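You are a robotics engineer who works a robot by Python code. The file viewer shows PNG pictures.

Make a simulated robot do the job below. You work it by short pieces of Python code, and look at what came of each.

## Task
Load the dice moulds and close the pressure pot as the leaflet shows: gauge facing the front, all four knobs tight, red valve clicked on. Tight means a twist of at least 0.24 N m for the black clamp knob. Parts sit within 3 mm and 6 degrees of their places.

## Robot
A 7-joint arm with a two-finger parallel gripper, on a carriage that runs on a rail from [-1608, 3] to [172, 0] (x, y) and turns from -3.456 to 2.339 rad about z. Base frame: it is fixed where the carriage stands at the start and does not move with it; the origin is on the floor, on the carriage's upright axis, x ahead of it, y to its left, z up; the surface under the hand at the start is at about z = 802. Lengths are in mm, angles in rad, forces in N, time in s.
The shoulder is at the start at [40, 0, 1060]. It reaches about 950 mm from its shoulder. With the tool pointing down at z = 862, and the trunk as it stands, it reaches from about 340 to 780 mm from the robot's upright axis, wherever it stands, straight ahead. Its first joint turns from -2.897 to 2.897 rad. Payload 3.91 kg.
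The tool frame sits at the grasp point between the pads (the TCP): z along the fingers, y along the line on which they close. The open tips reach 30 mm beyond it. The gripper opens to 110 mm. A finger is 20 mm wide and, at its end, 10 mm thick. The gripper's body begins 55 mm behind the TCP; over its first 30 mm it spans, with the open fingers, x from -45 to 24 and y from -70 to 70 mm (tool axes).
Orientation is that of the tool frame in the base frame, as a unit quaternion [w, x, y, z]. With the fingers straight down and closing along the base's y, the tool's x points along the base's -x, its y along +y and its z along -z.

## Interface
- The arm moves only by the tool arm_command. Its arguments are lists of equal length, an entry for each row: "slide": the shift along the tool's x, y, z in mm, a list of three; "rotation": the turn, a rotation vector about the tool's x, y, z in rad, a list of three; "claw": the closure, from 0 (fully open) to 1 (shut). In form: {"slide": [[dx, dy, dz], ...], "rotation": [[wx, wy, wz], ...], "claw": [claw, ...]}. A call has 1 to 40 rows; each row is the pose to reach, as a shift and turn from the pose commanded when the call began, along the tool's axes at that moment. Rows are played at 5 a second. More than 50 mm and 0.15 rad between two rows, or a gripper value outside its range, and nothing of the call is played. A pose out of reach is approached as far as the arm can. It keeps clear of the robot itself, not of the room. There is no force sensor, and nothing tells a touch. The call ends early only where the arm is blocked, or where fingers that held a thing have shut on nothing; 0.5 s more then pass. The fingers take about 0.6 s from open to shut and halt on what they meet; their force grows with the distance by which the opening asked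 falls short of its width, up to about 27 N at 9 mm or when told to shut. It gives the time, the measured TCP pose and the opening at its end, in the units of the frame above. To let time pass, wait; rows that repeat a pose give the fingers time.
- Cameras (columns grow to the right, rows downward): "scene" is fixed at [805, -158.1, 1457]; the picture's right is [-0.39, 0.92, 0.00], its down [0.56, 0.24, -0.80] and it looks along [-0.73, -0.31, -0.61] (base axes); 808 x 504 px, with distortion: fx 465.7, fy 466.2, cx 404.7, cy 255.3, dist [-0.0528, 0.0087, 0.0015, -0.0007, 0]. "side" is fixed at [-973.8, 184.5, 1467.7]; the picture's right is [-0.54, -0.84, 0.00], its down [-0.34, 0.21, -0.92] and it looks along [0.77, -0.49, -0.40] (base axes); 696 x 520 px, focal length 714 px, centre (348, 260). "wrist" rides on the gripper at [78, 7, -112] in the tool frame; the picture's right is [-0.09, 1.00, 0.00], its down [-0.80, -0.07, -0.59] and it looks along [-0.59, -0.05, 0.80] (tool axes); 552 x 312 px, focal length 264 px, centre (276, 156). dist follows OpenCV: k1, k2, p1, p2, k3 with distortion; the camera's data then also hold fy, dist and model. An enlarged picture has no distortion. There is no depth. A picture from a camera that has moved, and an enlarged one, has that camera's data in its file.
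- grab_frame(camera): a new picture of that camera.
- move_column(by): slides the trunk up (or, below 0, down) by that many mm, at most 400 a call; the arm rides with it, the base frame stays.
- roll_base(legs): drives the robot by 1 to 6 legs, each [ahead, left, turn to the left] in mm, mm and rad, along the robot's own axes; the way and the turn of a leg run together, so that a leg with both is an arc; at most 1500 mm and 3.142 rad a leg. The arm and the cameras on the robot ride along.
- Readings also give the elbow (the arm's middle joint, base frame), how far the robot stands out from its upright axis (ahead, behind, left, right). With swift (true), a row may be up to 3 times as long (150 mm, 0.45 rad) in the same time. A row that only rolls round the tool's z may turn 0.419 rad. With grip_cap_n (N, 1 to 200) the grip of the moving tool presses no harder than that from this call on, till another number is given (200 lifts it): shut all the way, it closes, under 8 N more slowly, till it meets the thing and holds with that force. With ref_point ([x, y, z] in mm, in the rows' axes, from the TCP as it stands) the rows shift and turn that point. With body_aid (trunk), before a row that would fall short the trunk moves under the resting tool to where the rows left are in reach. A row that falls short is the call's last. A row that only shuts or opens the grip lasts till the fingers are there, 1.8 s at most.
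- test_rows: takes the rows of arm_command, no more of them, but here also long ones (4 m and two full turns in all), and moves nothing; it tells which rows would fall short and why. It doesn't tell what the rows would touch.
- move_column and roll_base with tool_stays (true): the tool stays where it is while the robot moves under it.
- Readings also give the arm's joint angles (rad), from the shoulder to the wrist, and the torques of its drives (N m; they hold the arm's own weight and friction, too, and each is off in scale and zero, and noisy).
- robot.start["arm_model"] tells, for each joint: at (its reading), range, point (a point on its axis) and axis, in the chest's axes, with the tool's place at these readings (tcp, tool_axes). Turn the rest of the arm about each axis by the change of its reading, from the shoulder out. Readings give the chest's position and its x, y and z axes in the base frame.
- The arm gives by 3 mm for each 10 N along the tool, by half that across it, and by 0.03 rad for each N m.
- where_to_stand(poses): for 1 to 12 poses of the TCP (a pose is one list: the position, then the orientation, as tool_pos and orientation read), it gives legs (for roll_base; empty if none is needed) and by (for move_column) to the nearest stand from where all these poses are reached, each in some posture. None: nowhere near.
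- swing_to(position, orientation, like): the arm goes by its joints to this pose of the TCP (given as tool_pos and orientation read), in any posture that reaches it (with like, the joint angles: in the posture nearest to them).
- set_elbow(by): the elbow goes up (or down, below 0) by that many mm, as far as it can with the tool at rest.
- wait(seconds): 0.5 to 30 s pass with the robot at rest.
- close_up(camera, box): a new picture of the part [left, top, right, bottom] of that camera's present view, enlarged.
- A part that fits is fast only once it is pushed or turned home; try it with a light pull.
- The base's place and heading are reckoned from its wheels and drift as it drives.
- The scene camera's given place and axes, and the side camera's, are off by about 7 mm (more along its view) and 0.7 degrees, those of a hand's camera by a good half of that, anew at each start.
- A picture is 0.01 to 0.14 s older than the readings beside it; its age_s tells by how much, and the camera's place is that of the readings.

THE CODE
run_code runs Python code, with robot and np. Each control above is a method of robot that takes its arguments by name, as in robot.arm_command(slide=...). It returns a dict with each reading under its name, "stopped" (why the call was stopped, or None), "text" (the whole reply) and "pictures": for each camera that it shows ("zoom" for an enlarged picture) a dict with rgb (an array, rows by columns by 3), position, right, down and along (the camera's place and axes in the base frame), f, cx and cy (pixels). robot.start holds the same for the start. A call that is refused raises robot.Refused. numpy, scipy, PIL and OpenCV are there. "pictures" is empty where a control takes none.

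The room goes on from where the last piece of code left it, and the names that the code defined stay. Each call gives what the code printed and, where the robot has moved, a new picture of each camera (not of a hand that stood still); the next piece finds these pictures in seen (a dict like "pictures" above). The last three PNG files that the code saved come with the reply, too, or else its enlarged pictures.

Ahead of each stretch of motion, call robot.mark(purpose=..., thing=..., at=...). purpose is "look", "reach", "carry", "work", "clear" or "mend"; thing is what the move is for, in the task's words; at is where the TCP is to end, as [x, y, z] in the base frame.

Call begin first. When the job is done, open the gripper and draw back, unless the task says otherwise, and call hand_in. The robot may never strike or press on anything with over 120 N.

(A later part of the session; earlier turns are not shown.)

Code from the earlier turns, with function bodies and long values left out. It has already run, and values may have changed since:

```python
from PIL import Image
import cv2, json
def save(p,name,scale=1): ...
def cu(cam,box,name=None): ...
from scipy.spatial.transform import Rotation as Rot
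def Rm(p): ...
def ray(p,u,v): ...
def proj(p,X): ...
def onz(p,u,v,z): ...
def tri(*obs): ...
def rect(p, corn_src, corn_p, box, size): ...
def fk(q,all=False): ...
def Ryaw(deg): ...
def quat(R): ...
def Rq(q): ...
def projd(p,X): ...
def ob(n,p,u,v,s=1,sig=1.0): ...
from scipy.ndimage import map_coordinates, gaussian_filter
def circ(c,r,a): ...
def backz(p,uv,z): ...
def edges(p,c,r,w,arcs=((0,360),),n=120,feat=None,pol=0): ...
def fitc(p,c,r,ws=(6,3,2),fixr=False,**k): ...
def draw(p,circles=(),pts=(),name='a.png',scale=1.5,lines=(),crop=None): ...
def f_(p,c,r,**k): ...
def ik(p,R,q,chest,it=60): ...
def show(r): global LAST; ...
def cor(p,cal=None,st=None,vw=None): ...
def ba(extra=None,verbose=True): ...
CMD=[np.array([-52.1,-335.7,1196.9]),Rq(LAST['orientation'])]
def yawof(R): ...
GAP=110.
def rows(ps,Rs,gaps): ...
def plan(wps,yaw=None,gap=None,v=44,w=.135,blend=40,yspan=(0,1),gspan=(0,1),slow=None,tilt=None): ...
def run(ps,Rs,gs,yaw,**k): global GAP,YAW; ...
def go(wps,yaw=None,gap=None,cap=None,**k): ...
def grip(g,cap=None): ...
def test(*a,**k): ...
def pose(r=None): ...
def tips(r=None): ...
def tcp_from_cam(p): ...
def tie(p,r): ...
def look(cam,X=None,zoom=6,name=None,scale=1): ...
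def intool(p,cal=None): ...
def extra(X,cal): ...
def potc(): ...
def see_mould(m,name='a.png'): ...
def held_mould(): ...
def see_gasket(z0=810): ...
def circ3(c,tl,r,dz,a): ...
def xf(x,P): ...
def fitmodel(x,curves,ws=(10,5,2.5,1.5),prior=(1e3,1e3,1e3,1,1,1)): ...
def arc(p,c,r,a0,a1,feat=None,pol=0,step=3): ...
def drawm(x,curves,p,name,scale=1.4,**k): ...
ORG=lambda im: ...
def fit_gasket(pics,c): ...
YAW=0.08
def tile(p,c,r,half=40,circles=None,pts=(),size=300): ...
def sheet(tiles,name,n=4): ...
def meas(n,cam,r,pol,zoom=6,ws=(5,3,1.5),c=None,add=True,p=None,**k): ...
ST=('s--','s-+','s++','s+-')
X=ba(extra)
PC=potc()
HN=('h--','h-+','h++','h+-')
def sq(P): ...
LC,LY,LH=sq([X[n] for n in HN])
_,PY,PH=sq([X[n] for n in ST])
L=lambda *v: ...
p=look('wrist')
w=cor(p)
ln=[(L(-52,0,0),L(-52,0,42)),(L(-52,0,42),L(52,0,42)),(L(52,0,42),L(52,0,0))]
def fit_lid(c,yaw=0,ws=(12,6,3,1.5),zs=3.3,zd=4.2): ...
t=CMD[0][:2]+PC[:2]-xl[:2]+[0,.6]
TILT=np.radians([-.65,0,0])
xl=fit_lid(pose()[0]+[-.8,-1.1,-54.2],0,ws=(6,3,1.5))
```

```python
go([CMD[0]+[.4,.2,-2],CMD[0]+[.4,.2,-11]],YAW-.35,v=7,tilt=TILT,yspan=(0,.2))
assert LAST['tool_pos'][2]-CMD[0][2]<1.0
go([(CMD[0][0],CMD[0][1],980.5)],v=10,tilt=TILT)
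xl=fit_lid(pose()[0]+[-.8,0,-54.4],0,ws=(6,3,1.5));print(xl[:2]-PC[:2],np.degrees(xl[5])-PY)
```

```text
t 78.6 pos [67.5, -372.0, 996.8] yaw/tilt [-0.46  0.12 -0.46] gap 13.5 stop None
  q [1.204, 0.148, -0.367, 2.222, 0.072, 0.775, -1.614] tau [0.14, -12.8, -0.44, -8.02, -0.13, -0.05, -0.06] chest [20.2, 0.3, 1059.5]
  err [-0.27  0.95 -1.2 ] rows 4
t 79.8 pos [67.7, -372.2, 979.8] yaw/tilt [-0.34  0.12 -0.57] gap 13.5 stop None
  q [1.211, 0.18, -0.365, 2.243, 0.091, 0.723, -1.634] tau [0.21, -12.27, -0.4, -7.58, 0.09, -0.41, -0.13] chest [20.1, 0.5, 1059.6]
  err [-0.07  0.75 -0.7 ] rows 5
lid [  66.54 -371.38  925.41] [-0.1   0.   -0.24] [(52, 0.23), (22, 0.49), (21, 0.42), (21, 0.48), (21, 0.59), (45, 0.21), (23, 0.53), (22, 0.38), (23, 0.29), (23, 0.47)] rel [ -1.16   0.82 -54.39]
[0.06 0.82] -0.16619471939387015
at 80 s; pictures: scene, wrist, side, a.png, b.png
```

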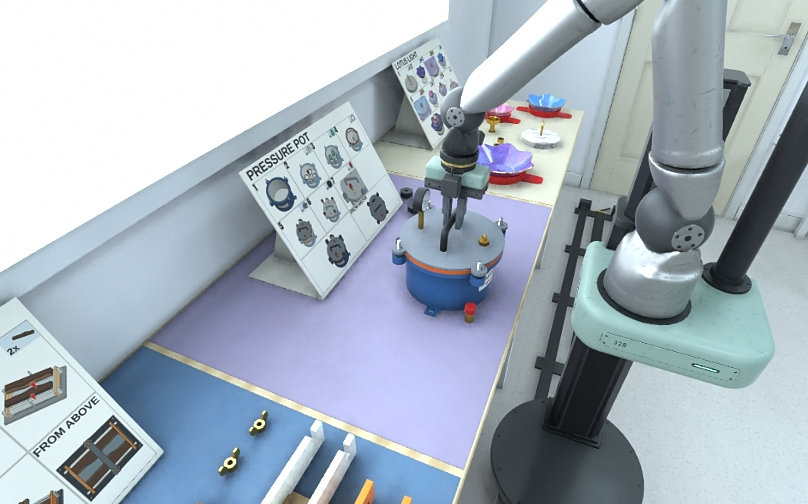

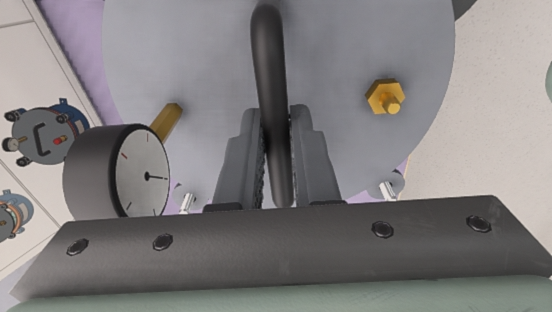

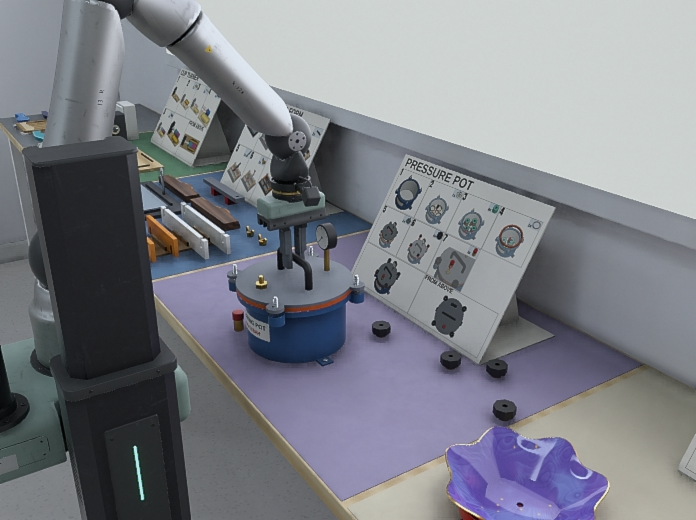

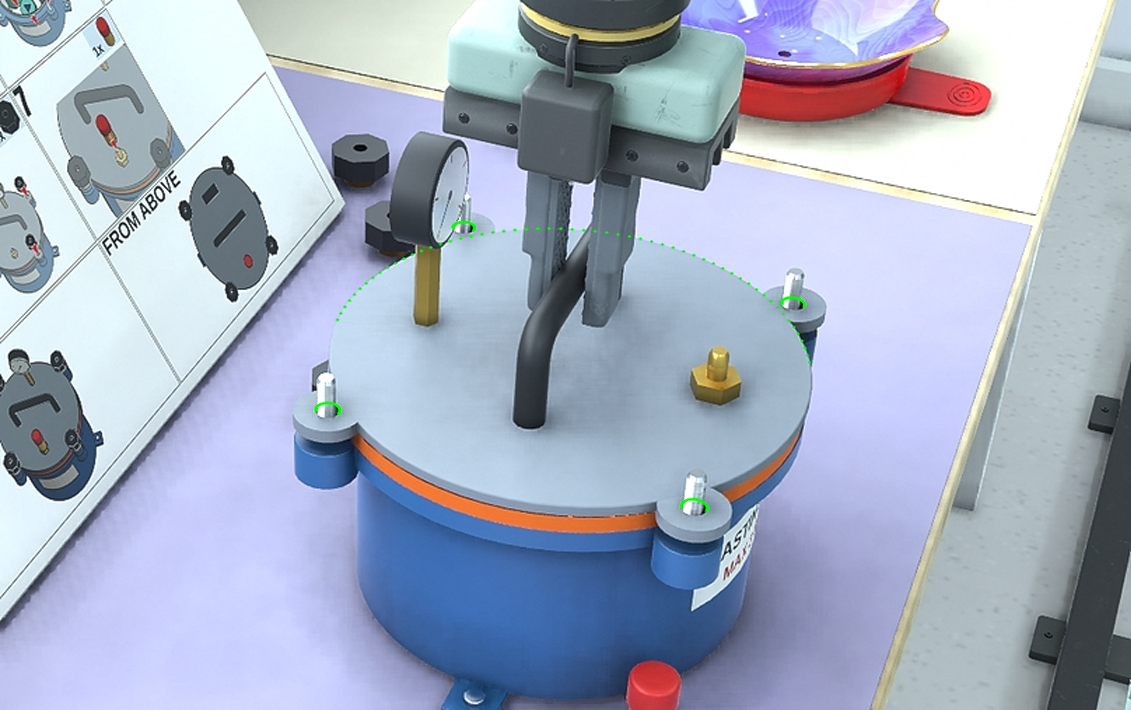

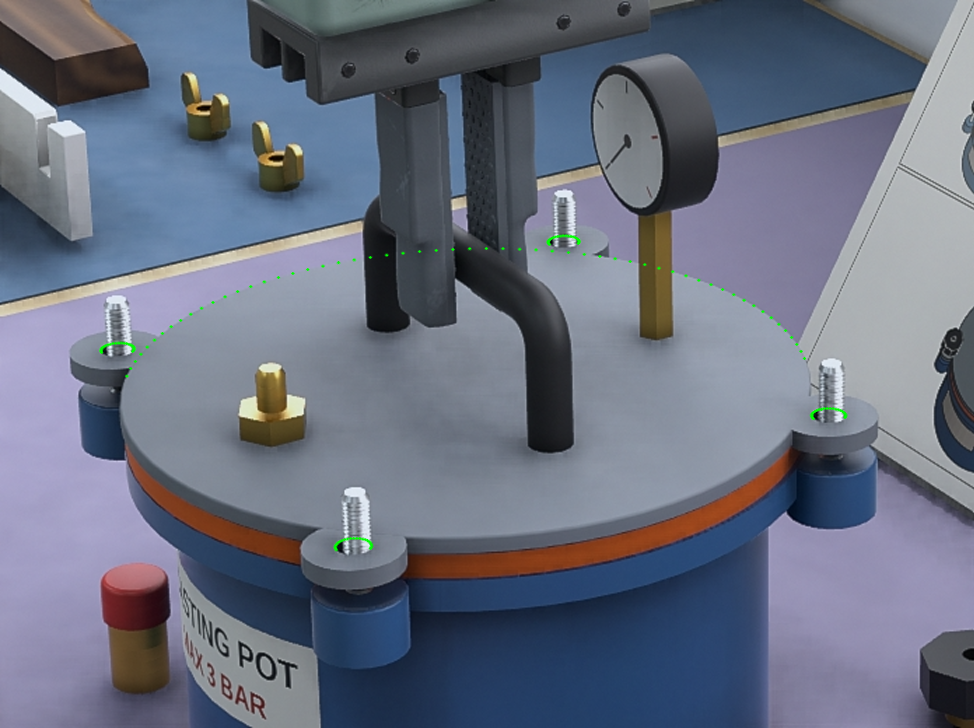

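```python
LID=xl.copy()
def octa(p,rf,z,sides=range(8),feat=None,pol=0):
    P=[];T=[];O=[]
    for i in sides:
        a=i*np.pi/4;n=np.array([np.cos(a),np.sin(a),0]);t=np.array([-n[1],n[0],0])
        for s in np.linspace(-.3,.3,7): q=n*rf+t*s*rf+[0,0,z];P.append(q);T.append(q+.01*t);O.append(q+.1*n)
    return (p,np.array(P),np.array(T),np.array(O),feat,pol)
def oct_angle(w,c,rfs=(16.5,17,17.5,18)):
    im=gaussian_filter(w['rgb'].astype(float),(1,1,0));g=np.sqrt(sum(np.gradient(im[...,k],axis=a)**2 for k in range(3) for a in (0,1)))**.5;best=[]
    for rf in rfs:
        P=octa(w,rf,0)[1]
        for a in np.arange(0,45,.5):
            U=proj(w,xf(np.r_[c,0,0,np.radians(a)],P));best.append((map_coordinates(g,[U[:,1]-.5,U[:,0]-.5],order=1).mean(),a,rf))
    return max(best)
def octl(c,a,rf,z=0):
    V=[np.asarray(c)+np.array([np.cos(t)*rf/.92388,np.sin(t)*rf/.92388,z]) for t in np.radians(a+22.5+45*np.arange(9))];return list(zip(V[:-1],V[1:]))
KA={};tiles=[]
for n in ('k0','k1','k2','k3'):
    w=cor(look('side',X[n]-[0,0,8],14));o=oct_angle(w,X[n],np.arange(15.5,18.6,.25));print(n,X[n],o);KA[n]=o[1]
    tiles.append(draw(w,[(X[n]-[0,0,22],10)],[],None,1,octl(X[n],o[1],o[2])+octl(X[n],o[1],o[2],-14)))
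sheet(tiles,'a.png',2)
def boxl(b,p,R):
    C=np.array([[b[0][i],b[1][j],b[2][k]] for i in (0,1) for j in (0,1) for k in (0,1)])@R.T+p
    return [(C[i],C[j]) for i in range(8) for j in range(i) if bin(i^j).count('1')==1]
def hand(g):
    g=g/2;B=[((-24,24),(-70,70),(-108,-55)),((-45,-24),(-18,18),(-100,-60)),((70,112),(-12,28),(-145,-98)),((-42,42),(-42,42),(-200,-108))]
    for s in (1,-1): B+=[((-10,10),tuple(sorted((s*g,s*(g+10)))),(5,30)),((-11,11),tuple(sorted((s*g,s*(g+16)))),(-42,8)),((-13,13),tuple(sorted((s*g,s*(g+20)))),(-55,-42))]
    return B
ln=sum([boxl(b,*pose()) for b in hand(13.5)],[])
draw(cor(look('scene',pose()[0]+[0,0,65],3.6)),[],[],'b.png',1.5,ln);draw(cor(look('side',pose()[0]+[0,0,65],4)),[],[],'c.png',1.5,ln);
```

```text
k0 [  -9.64 -511.51  824.  ] (np.float64(5.352802698482102), np.float64(23.0), np.float64(16.75))
k1 [-166.83 -548.28  823.94] (np.float64(4.232316590185863), np.float64(23.5), np.float64(16.75))
k2 [-230.78 -596.6   824.  ] (np.float64(4.23106770017609), np.float64(30.5), np.float64(16.75))
k3 [-326.34 -521.48  823.89] (np.float64(5.129327899120889), np.float64(23.5), np.float64(16.75))
at 80 s; pictures: a.png, b.png, c.png
```

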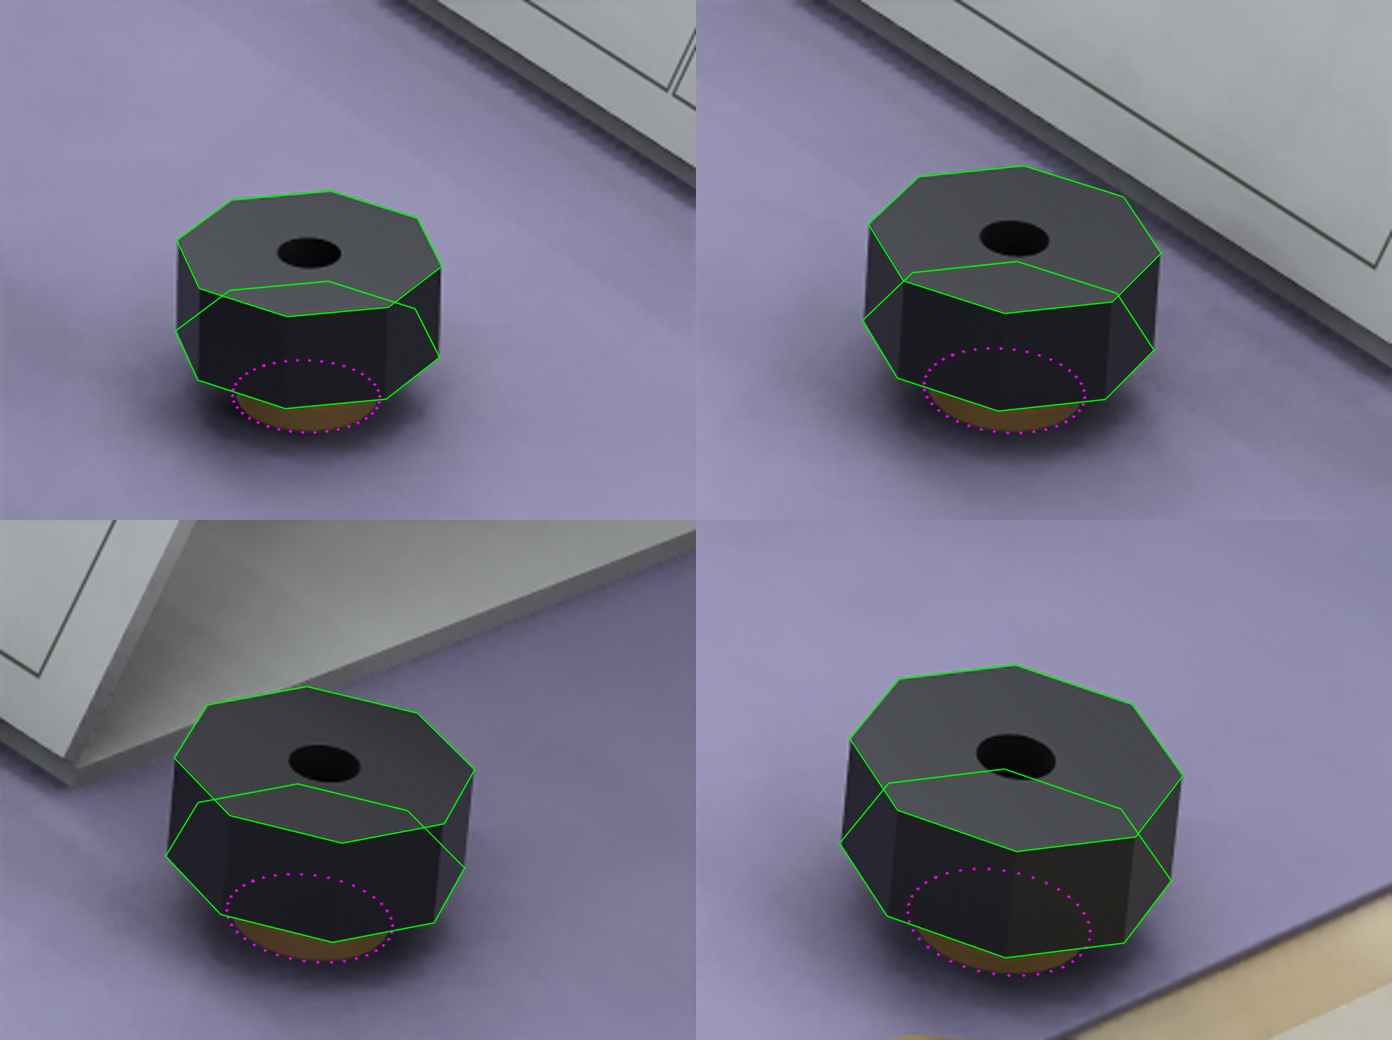

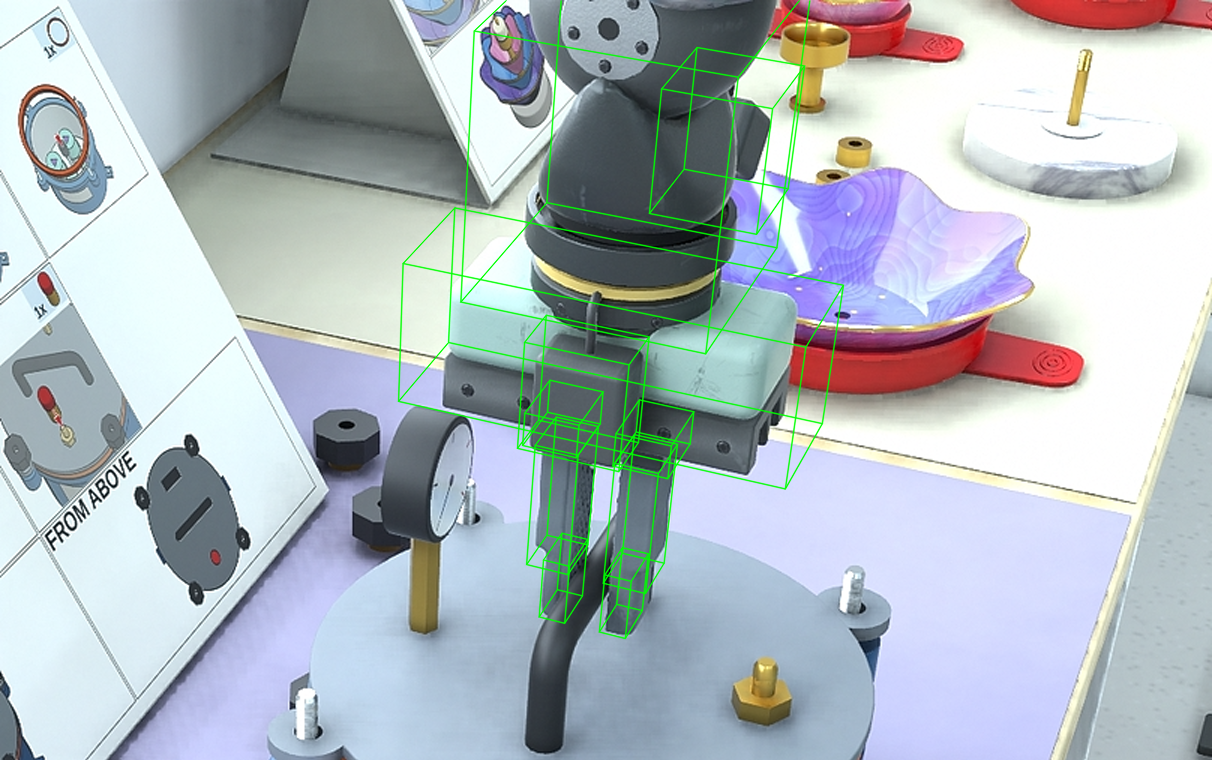

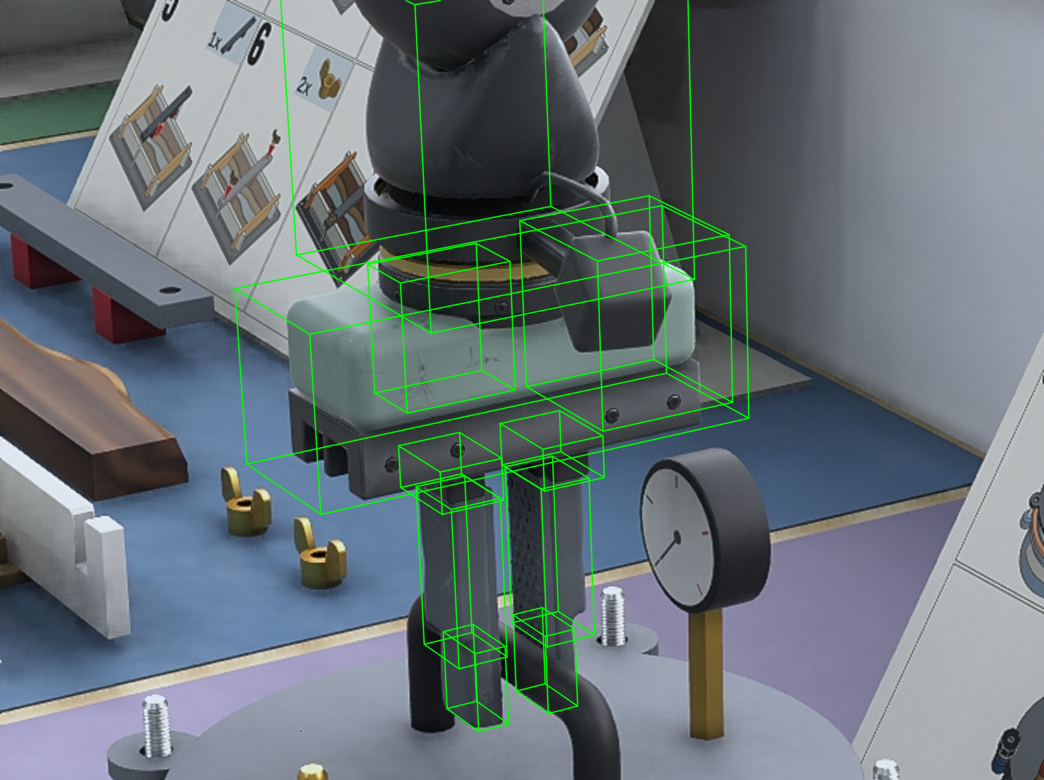

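```python
def hand(g):
    g=g/2;B=[((-24,24),(-57,57),(-108,-55)),((-45,-24),(-16,16),(-100,-58)),((68,112),(-12,28),(-145,-98)),((-30,30),(-30,30),(-200,-108)),((-40,40),(-15,15),(-200,-108)),((-15,15),(-40,40),(-200,-108))]
    for s in (1,-1): B+=[((-10,10),tuple(sorted((s*g,s*(g+10)))),(5,30)),((-11,11),tuple(sorted((s*g,s*(g+16)))),(-55,8))]
    return B
def cyl(c,r,z0,z1,d=3): return np.concatenate([circ((c[0],c[1],z),r,np.linspace(0,6.283,max(8,int(6.28*r/d)))) for z in np.linspace(z0,z1,max(2,int((z1-z0)/d)))])
ENV={}
ENV['pot']=np.concatenate([cyl(PC,93,802,902,6),cyl(PC,105.5,900,926)]+[cyl(X[n],15,895,926) for n in ST]+[cyl(X[n],4,926,943) for n in ST]+[cyl(PC,r,925,926,8) for r in range(10,105,10)])
a_=np.linspace(0,6.283,40)
ENV['gauge']=np.concatenate([np.c_[PC[0]+22*np.cos(a_),np.full(40,PC[1]+y),992.4+22*np.sin(a_)] for y in (-58,-63,-68,-73,-78)]+[cyl(PC+[0,-68,0],5,926,972)])
ENV['handle']=np.concatenate([np.c_[np.full(40,PC[0]+x),PC[1]+.8+7*np.cos(a_),967.5+7*np.sin(a_)] for x in range(-58,59,4)]+[cyl(PC+[s*52,0,0],7,926,968) for s in (1,-1)])
ENV['leaflet']=np.array([[x,-589-151*s,803+265*s] for x in np.linspace(-193,230,70) for s in np.linspace(0,1,60)])
for n in ('k0','k1','k2','k3'): ENV[n]=cyl(X[n],18,802,824)
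ENV['valve']=cyl(X['vt'],12,802,840)
def clear(p,R,g,skip=()):
    best=(1e9,None)
    for k,E in ENV.items():
        if k in skip: continue
        Q=(E-p)@R
        for i,b in enumerate(hand(g)):
            b=np.array(b);d=np.linalg.norm(np.maximum(0,np.maximum(b[:,0]-Q,Q-b[:,1])),axis=1).min()
            if d<best[0]: best=(round(float(d),1),k,i)
    return best
def pclear(pl,skip=()):
    ps,Rs,gs,_=pl;ps=np.r_[[CMD[0]],ps];Rs=[CMD[1]]+list(Rs);gs=np.r_[GAP,gs];o=[]
    for i in range(len(ps)-1):
        for f in (.5,1): o.append(clear(ps[i]*(1-f)+ps[i+1]*f,Rs[i+1],gs[i+1],skip)+(i,))
    return min(o)
for n in ('k0','k1','k2','k3'):
    print(n,[(y,min(clear(np.r_[X[n][:2],z],Ryaw(y),48,(n,)) for z in (838,860,890,920,960))) for y in (KA[n]+45*np.arange(-7,2)).tolist()])
for n in ST: print(n,min(clear(np.r_[X[n][:2],961],Ryaw(y),48) for y in range(0,360,15)))
print([l for l in LAST['text'].split('\n') if 'allow' in l])
```

```text
k0 [(-292.0, (0.0, 'pot', 1)), (-247.0, (0.0, 'pot', 0)), (-202.0, (0.0, 'pot', 0)), (-157.0, (0.0, 'pot', 0)), (-112.0, (0.0, 'gauge', 2)), (-67.0, (0.0, 'pot', 0)), (-22.0, (0.0, 'pot', 0)), (23.0, (0.0, 'pot', 0)), (68.0, (0.0, 'pot', 1))]
k1 [(-291.5, (7.8, 'leaflet', 2)), (-246.5, (3.7, 'leaflet', 2)), (-201.5, (7.5, 'leaflet', 6)), (-156.5, (7.5, 'leaflet', 6)), (-111.5, (19.6, 'leaflet', 6)), (-66.5, (18.7, 'leaflet', 8)), (-21.5, (7.5, 'leaflet', 8)), (23.5, (7.5, 'leaflet', 8)), (68.5, (7.8, 'leaflet', 2))]
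k2 [(-284.5, (0.0, 'leaflet', 9)), (-239.5, (0.0, 'leaflet', 2)), (-194.5, (11.7, 'leaflet', 2)), (-149.5, (0.2, 'leaflet', 0)), (-104.5, (0.0, 'leaflet', 7)), (-59.5, (5.0, 'leaflet', 6)), (-14.5, (16.3, 'leaflet', 1)), (30.5, (0.2, 'leaflet', 0)), (75.5, (0.0, 'leaflet', 9))]
k3 [(-291.5, (62.4, 'k2', 9)), (-246.5, (79.9, 'k2', 9)), (-201.5, (77.1, 'leaflet', 2)), (-156.5, (63.9, 'k2', 7)), (-111.5, (62.4, 'k2', 7)), (-66.5, (79.9, 'k2', 7)), (-21.5, (87.7, 'k2', 9)), (23.5, (63.9, 'k2', 9)), (68.5, (62.4, 'k2', 9))]
s-- (5.0, 'pot', 6)
s-+ (5.0, 'pot', 6)
s++ (5.0, 'pot', 6)
s+- (5.0, 'pot', 6)
["joints allow a turn about the tool's z of: [5.585, -1.396]"]
at 80 s; pictures: none, as the robot has not moved
```

```python
robot.mark(purpose='clear',thing='lid',at=[PC[0],PC[1],1050])
grip(32)
k=X['k1'];t=k+[.6,-.6,0]
pl=plan([(CMD[0][0],CMD[0][1],1060),(t[0],t[1],985),(t[0],t[1],838.5)],23.5,44,yspan=(.2,.7),gspan=(.2,.6),blend=40)
c_=pclear(pl,('k1',));print(c_,pclear(pl,('k1','handle','leaflet')));assert c_[0]>5
robot.mark(purpose='reach',thing='clamp knob',at=[k[0],k[1],838])
run(*pl)
def see_knob(zt=14,name='a.png',c0=(0,0)):
    p=look('wrist',pose()[0]+pose()[1]@[0,0,zt+8],3);w=intool(p)
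    o=fitc(w,(c0[0],c0[1],zt),4.26,ws=(14,6,2),pol=1,n=48);a=oct_angle(w,o[0],np.arange(16,17.6,.1))
    print('knob in tool',o,a);draw(w,[o[:2]],[],name,2,octl(o[0],a[1],a[2]));return p,o[0],a
p,kc,ka=see_knob(LAST['tool_pos'][2]-824)
```

```text
t 80.4 pos [67.7, -372.7, 979.7] yaw/tilt [-0.34  0.12 -0.69] gap 31.7 stop None
  q [1.211, 0.182, -0.365, 2.241, 0.093, 0.723, -1.634] tau [-0.11, -10.78, -0.69, -5.27, -0.07, -0.07, -0.06] chest [20.1, 0.8, 1059.6]
  err [-0.07  0.25 -0.8 ] rows 1
(7.1, 'handle', 6, 0) (12.6, 'gauge', 8, 3)
t 83.6 pos [-167.5, -547.2, 836.7] yaw/tilt [23.32  0.34 -0.07] gap 44.0 stop None
  q [1.766, 0.892, -0.297, 1.508, 0.323, 0.787, -2.595] tau [0.18, -23.44, -2.28, -4.91, -0.02, -0.19, -0.12] chest [20.5, -0.6, 1059.8]
  err [-1.27  1.68 -1.8 ] rows 14
knob in tool (array([ 0.56, -1.79, 12.7 ]), 4.220930676703607, 0.002444807990195752, 48) (np.float64(4.461163485687426), np.float64(44.5), np.float64(16.400000000000006))
at 84 s; pictures: scene, wrist, side, a.png
```

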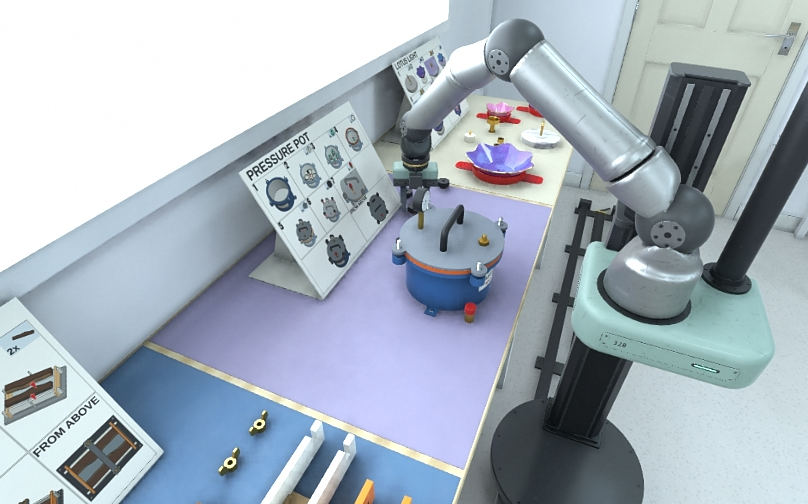

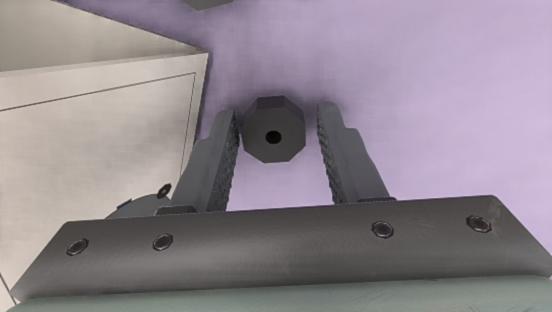

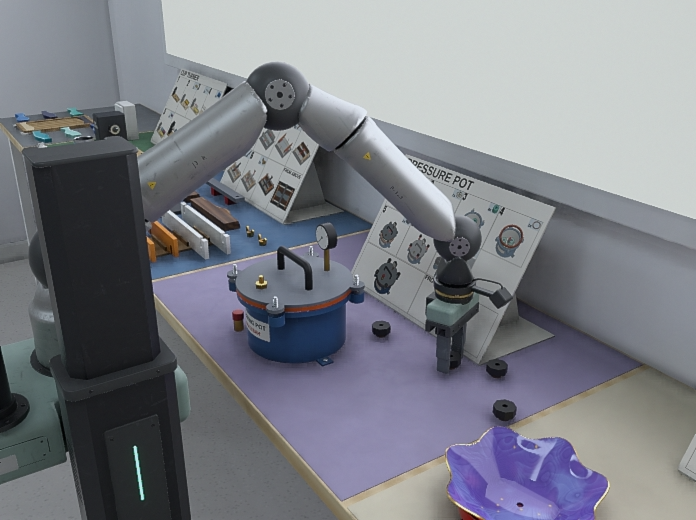

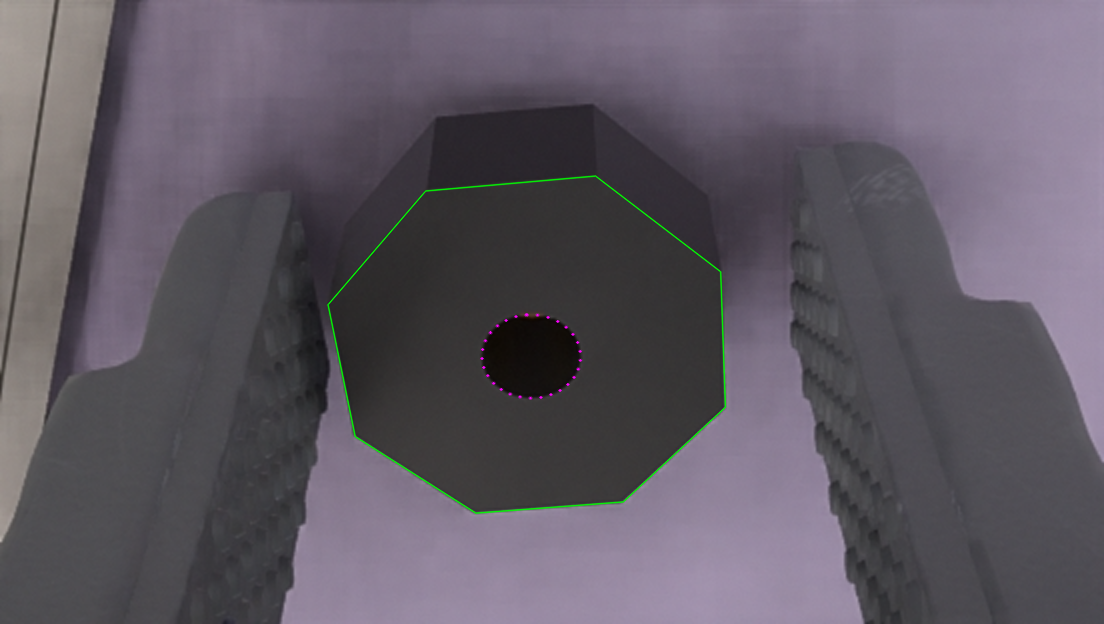

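```python
grip(0,12);ZT=LAST['tool_pos'][2]-824;ENV.pop('k1')
p,kc,ka=see_knob(ZT)
def carry_knob(sn,yaw,via,zs=948,**k):
    s=X[sn];off=Ryaw(yaw)@np.r_[kc[:2],0];t=s-off+[.8,-.8,0];z=zs+22+ZT+1
    robot.mark(purpose='carry',thing='clamp knob',at=[s[0],s[1],z-7])
    pl=plan(via+[(t[0],t[1],1020),(t[0],t[1],z)],yaw,**dict(dict(yspan=(.15,.8),blend=35),**k));print(pclear(pl));assert pclear(pl)[0]>3
    run(*pl)
def knob_at(name='b.png',cams=('side','scene')):
    c=pose()[0]+pose()[1]@kc;tl=[];ob_=[]
    for cam in cams:
        w=cor(look(cam,c-[0,0,14],14));tl.append(cv2.resize(draw(w,[(c,4.26),(c-[0,0,22],10),(X[SN],2.9)],[],None,1,octl(c,YAW,16.7)+octl(c,YAW,16.7,-14)),None,fx=520/w['rgb'].shape[0],fy=520/w['rgb'].shape[0]))
    Image.fromarray(np.hstack(tl)).save(name);print('knob bottom - stud top',pose()[0]+pose()[1]@(kc+[0,0,22])-X[SN])
SN='s-+'
carry_knob(SN,55,[(CMD[0][0],CMD[0][1],900),(-110,-390,1020)])
knob_at()
def ear(sn): return xf(LID,np.array([[80.5*(1 if sn[1]=='+' else -1),80.5*(1 if sn[2]=='+' else -1),0]]))[0]
def see_ear():
    e=ear(SN);p=look('wrist',e+[0,0,15],2.5);w=cor(p)
    draw(w,[(e,15.1),(e,5.13),(np.r_[X[SN][:2],925.4],4),(X[SN],2.9),(LID[:3],105.5)],[],'a.png',2.5);return w
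w=see_ear()
```

```text
t 84.6 pos [-167.5, -547.2, 837.0] yaw/tilt [23.32  0.31 -0.18] gap 32.6 stop None
  q [1.768, 0.89, -0.297, 1.508, 0.323, 0.785, -2.597] tau [0.12, -22.92, -2.32, -5.35, -0.03, -0.11, -0.1] chest [20.5, -0.5, 1059.8]
  err [-1.27  1.68 -1.5 ] rows 1
knob in tool (array([ 0.53,  0.06, 13.  ]), 4.227328566185357, 0.038781786585974753, 48) (np.float64(4.124053322175858), np.float64(44.5), np.float64(16.400000000000006))
(11.0, 'pot', 6, 12)
t 87.7 pos [-13.7, -290.1, 983.1] yaw/tilt [54.77  0.2  -0.11] gap 32.6 stop None
  q [1.574, 0.0, -0.243, 2.442, -0.005, 0.696, -2.77] tau [-0.22, -7.43, 0.36, -5.22, -0.14, -0.18, -0.07] chest [20.5, -0.4, 1059.8]
  err [-0.93  1.89 -0.9 ] rows 13
knob bottom - stud top [-0.26  1.02  5.67]
at 88 s; pictures: scene, wrist, side, b.png, a.png
```

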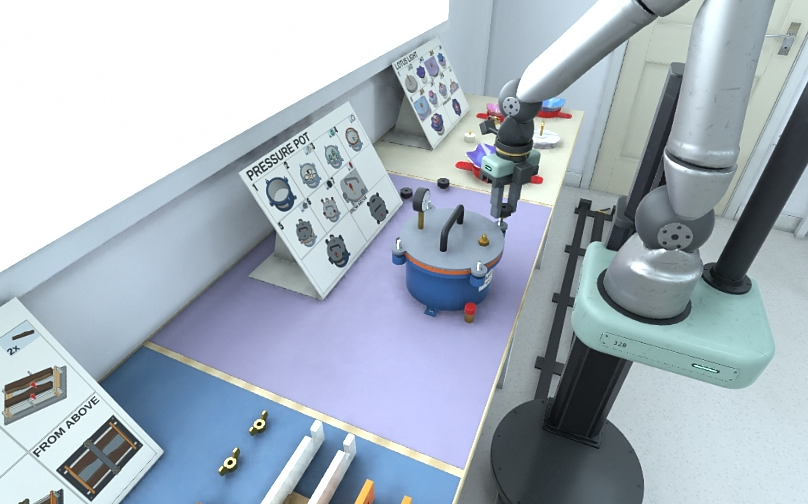

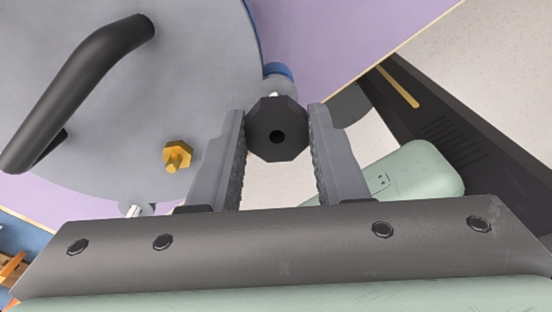

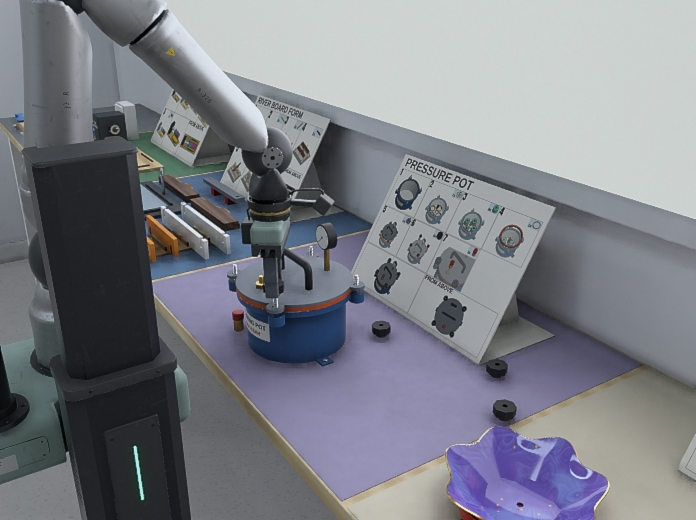

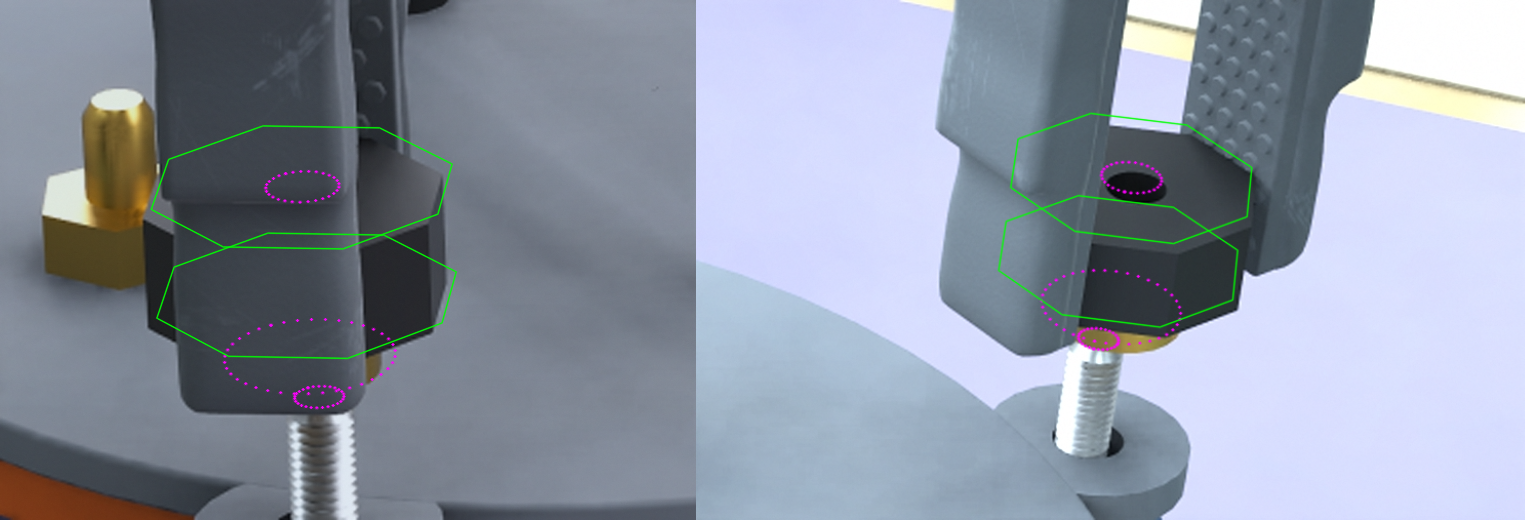

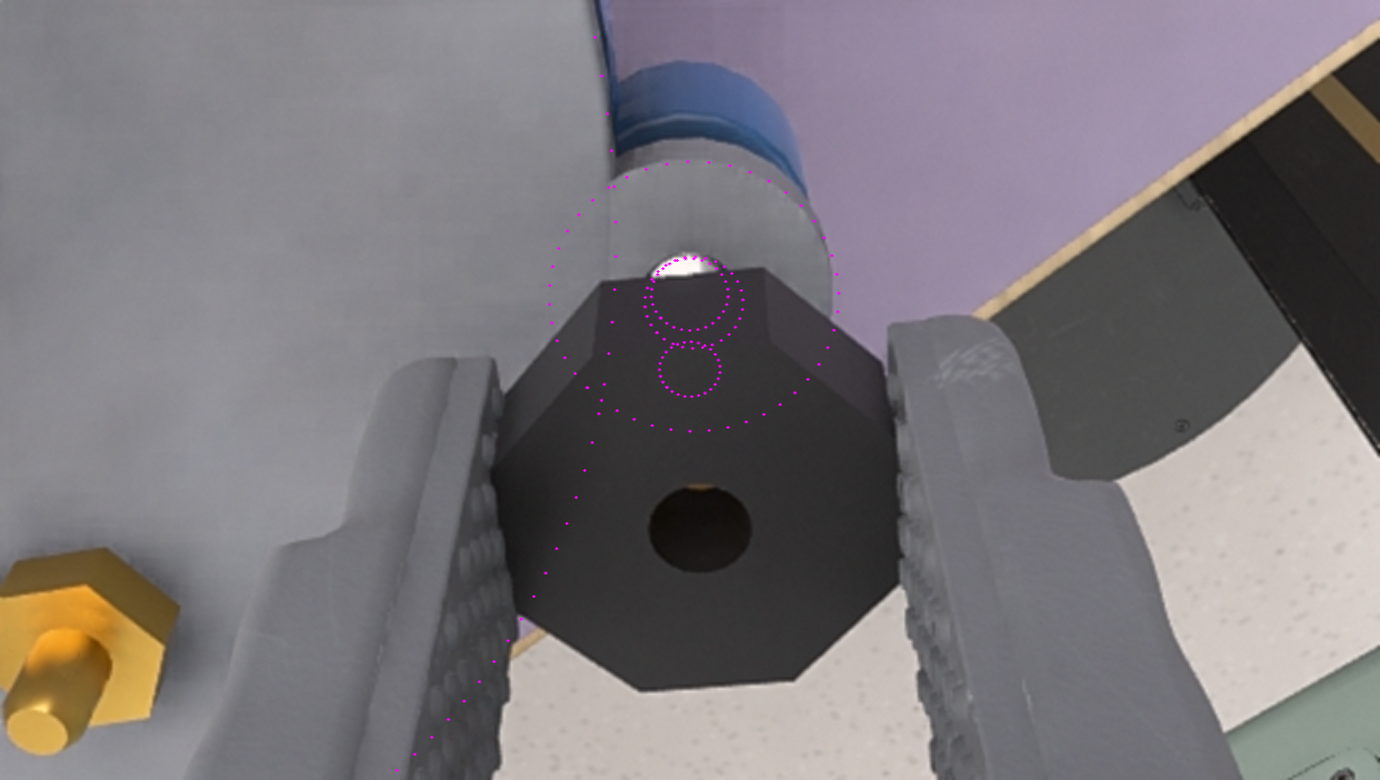

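```python
def visible(w,Pw,margin=1.8):
    p,R=pose();o=(w['position']-p)@R;Q=(Pw-p)@R;d=o-Q;ok=np.ones(len(Q),bool)
    for b in hand(LAST['finger_gap']):
        b=np.array(b,float)+[-margin,margin];t0=(b[:,0]-Q)/d;t1=(b[:,1]-Q)/d
        lo=np.minimum(t0,t1).max(1);hi=np.maximum(t0,t1).min(1);ok&=~((hi>np.maximum(lo,0))&(lo<1))
    return ok
def knob_curves(w,x):
    az=np.arctan2(*(w['position']-x[:3])[1::-1])-x[5]
    near=[i for i in range(8) if np.cos(i*np.pi/4-az)>.15]
    cv=[octa(w,16.65,0),octa(w,16.65,-14,near),arc(w,(0,0,0),4.26,0,360,step=15)]
    V=np.pi/8+np.arange(8)*np.pi/4
    for v in (V[np.argmax(np.sin(V-az))],V[np.argmin(np.sin(V-az))]):
        n=np.array([np.cos(v),np.sin(v),0]);P=np.array([n*18.02+[0,0,-z] for z in np.linspace(2,12,9)]);cv.append((w,P,P+[0,0,.01],P+.1*n,None,0))
    out=[]
    for c in cv:
        ok=visible(w,xf(x,c[1]))
        if ok.any(): out.append((w,c[1][ok],c[2][ok],c[3][ok],c[4],c[5]))
    return out
def fit_knob(c=None,yaw=None,name='b.png',ws=(14,7,3,2),tiltsd=.003):
    c=pose()[0]+pose()[1]@kc if c is None else c;x=np.r_[c,0,0,np.radians(YAW if yaw is None else yaw)]
    Ws=[cor(look(cam,c-[0,0,10],12)) for cam in ('side','scene')];cv=sum([knob_curves(w,x) for w in Ws],[])
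    x,q=fitmodel(x,cv,ws=ws,prior=(5,5,5,tiltsd,tiltsd,.3))
    print('knob top',x[:3],np.degrees(x[3:]),'bottom-stud',xf(x,np.array([[0,0,-22.]]))[0]-X[SN],'above lid',round(x[2]-22-ear(SN)[2],2),'fit',np.median([e for _,e in q]))
    if name: Image.fromarray(np.hstack([cv2.resize(drawm(x,cv,w,None,1),None,fx=520/w['rgb'].shape[0],fy=520/w['rgb'].shape[0]) for w in Ws])).save(name)
    return x
xk=fit_knob()
```

```text
knob top [ -13.73 -289.46  968.87] [ 0.    0.22 55.3 ] bottom-stud [0.12 2.09 4.44] above lid 21.6 fit 0.255
at 88 s; pictures: b.png
```

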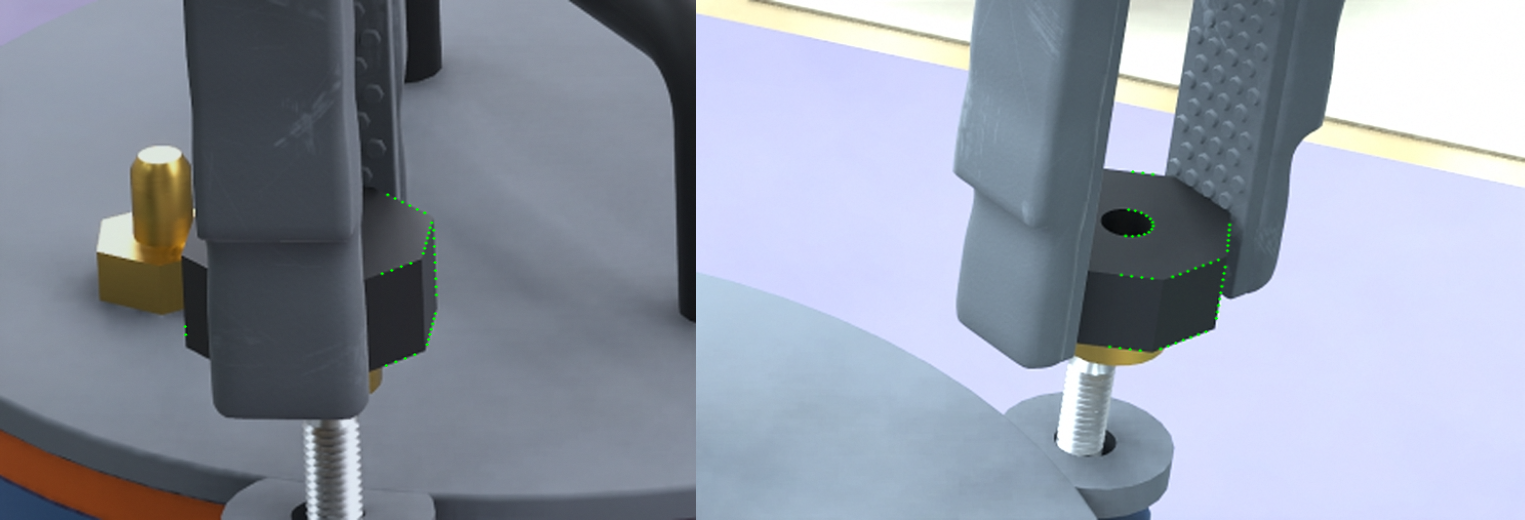

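```python
def steps(ds,dyaw=None,gaps=None,cap=None):
    n=len(ds);dyaw=np.zeros(n) if dyaw is None else dyaw
    return run([CMD[0]+np.array(d,float) for d in ds],[Rot.from_euler('z',y,degrees=True).as_matrix()@CMD[1] for y in dyaw],[GAP]*n if gaps is None else gaps,YAW+dyaw[-1],**({} if cap is None else {'grip_cap_n':cap}))
steps([(-.1,-2.1,-1.5),(-.1,-2.1,-3.5),(-.1,-2.1,-6.5),(-.1,-2.1,-9.5)])
xk=fit_knob()
```

```text
t 88.7 pos [-13.5, -291.5, 973.9] yaw/tilt [54.77  0.31 -0.16] gap 32.6 stop None
  q [1.573, 0.028, -0.244, 2.445, 0.005, 0.667, -2.779] tau [0.22, -7.86, 0.12, -4.94, 0.0, -0.16, -0.09] chest [20.5, -0.6, 1059.8]
  err [-0.63  2.59 -0.6 ] rows 4
knob top [ -13.5  -292.15  960.11] [ 0.17  0.01 55.01] bottom-stud [ 0.4  -0.51 -4.32] above lid 12.84 fit 0.20500000000000002
at 89 s; pictures: scene, wrist, side, b.png
```

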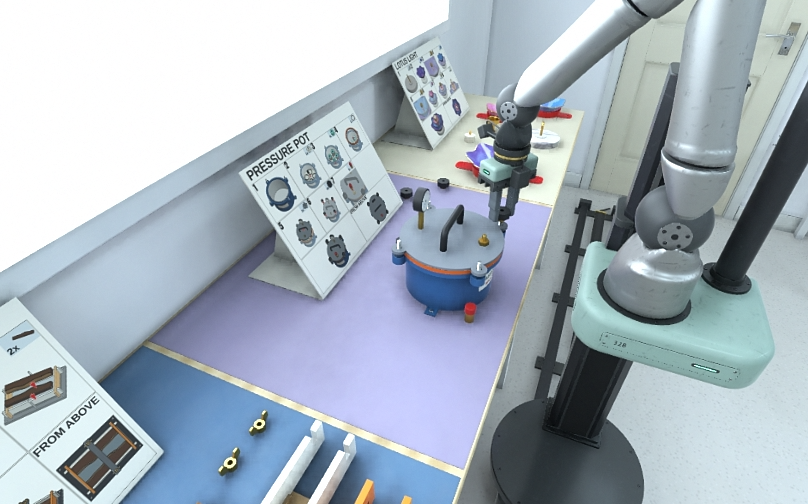

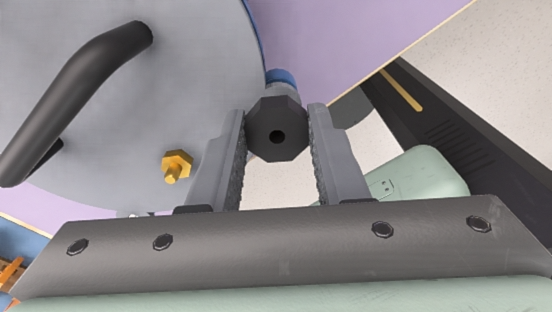

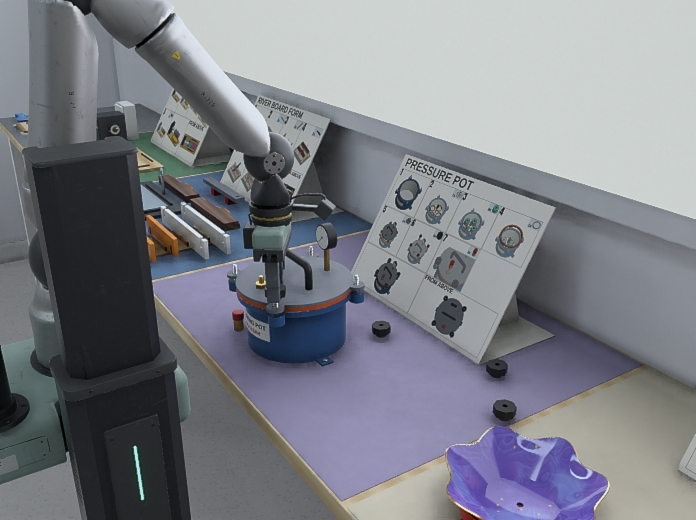

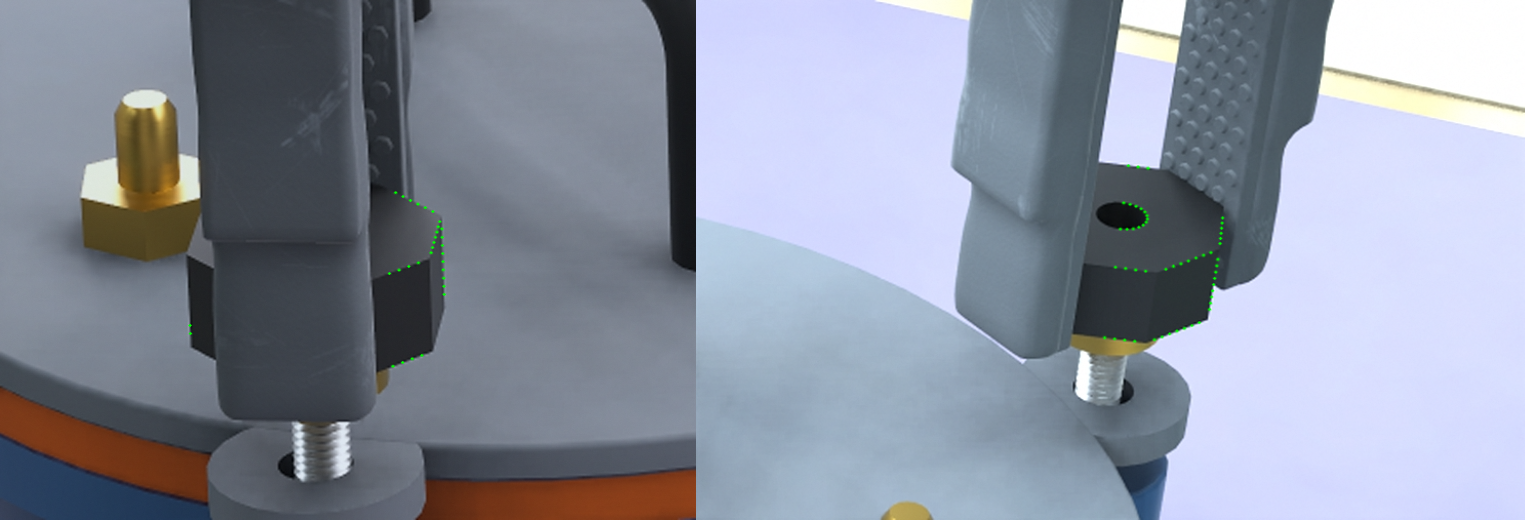

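```python
steps([(-.2,.3,-2.5),(-.2,.3,-5)])
xk=fit_knob()
```

```text
t 89.4 pos [-13.1, -292.7, 968.7] yaw/tilt [54.67  0.2  -0.11] gap 32.6 stop None
  q [1.573, 0.042, -0.246, 2.452, 0.01, 0.648, -2.784] tau [0.01, -7.66, 0.1, -5.05, -0.07, -0.12, -0.09] chest [20.5, -0.7, 1059.8]
  err [-0.03  1.09 -0.8 ] rows 2
knob top [ -13.66 -292.24  954.65] [ 0.07  0.07 55.01] bottom-stud [ 0.23 -0.64 -9.78] above lid 7.37 fit 0.20500000000000002
at 89 s; pictures: scene, wrist, side, b.png
```

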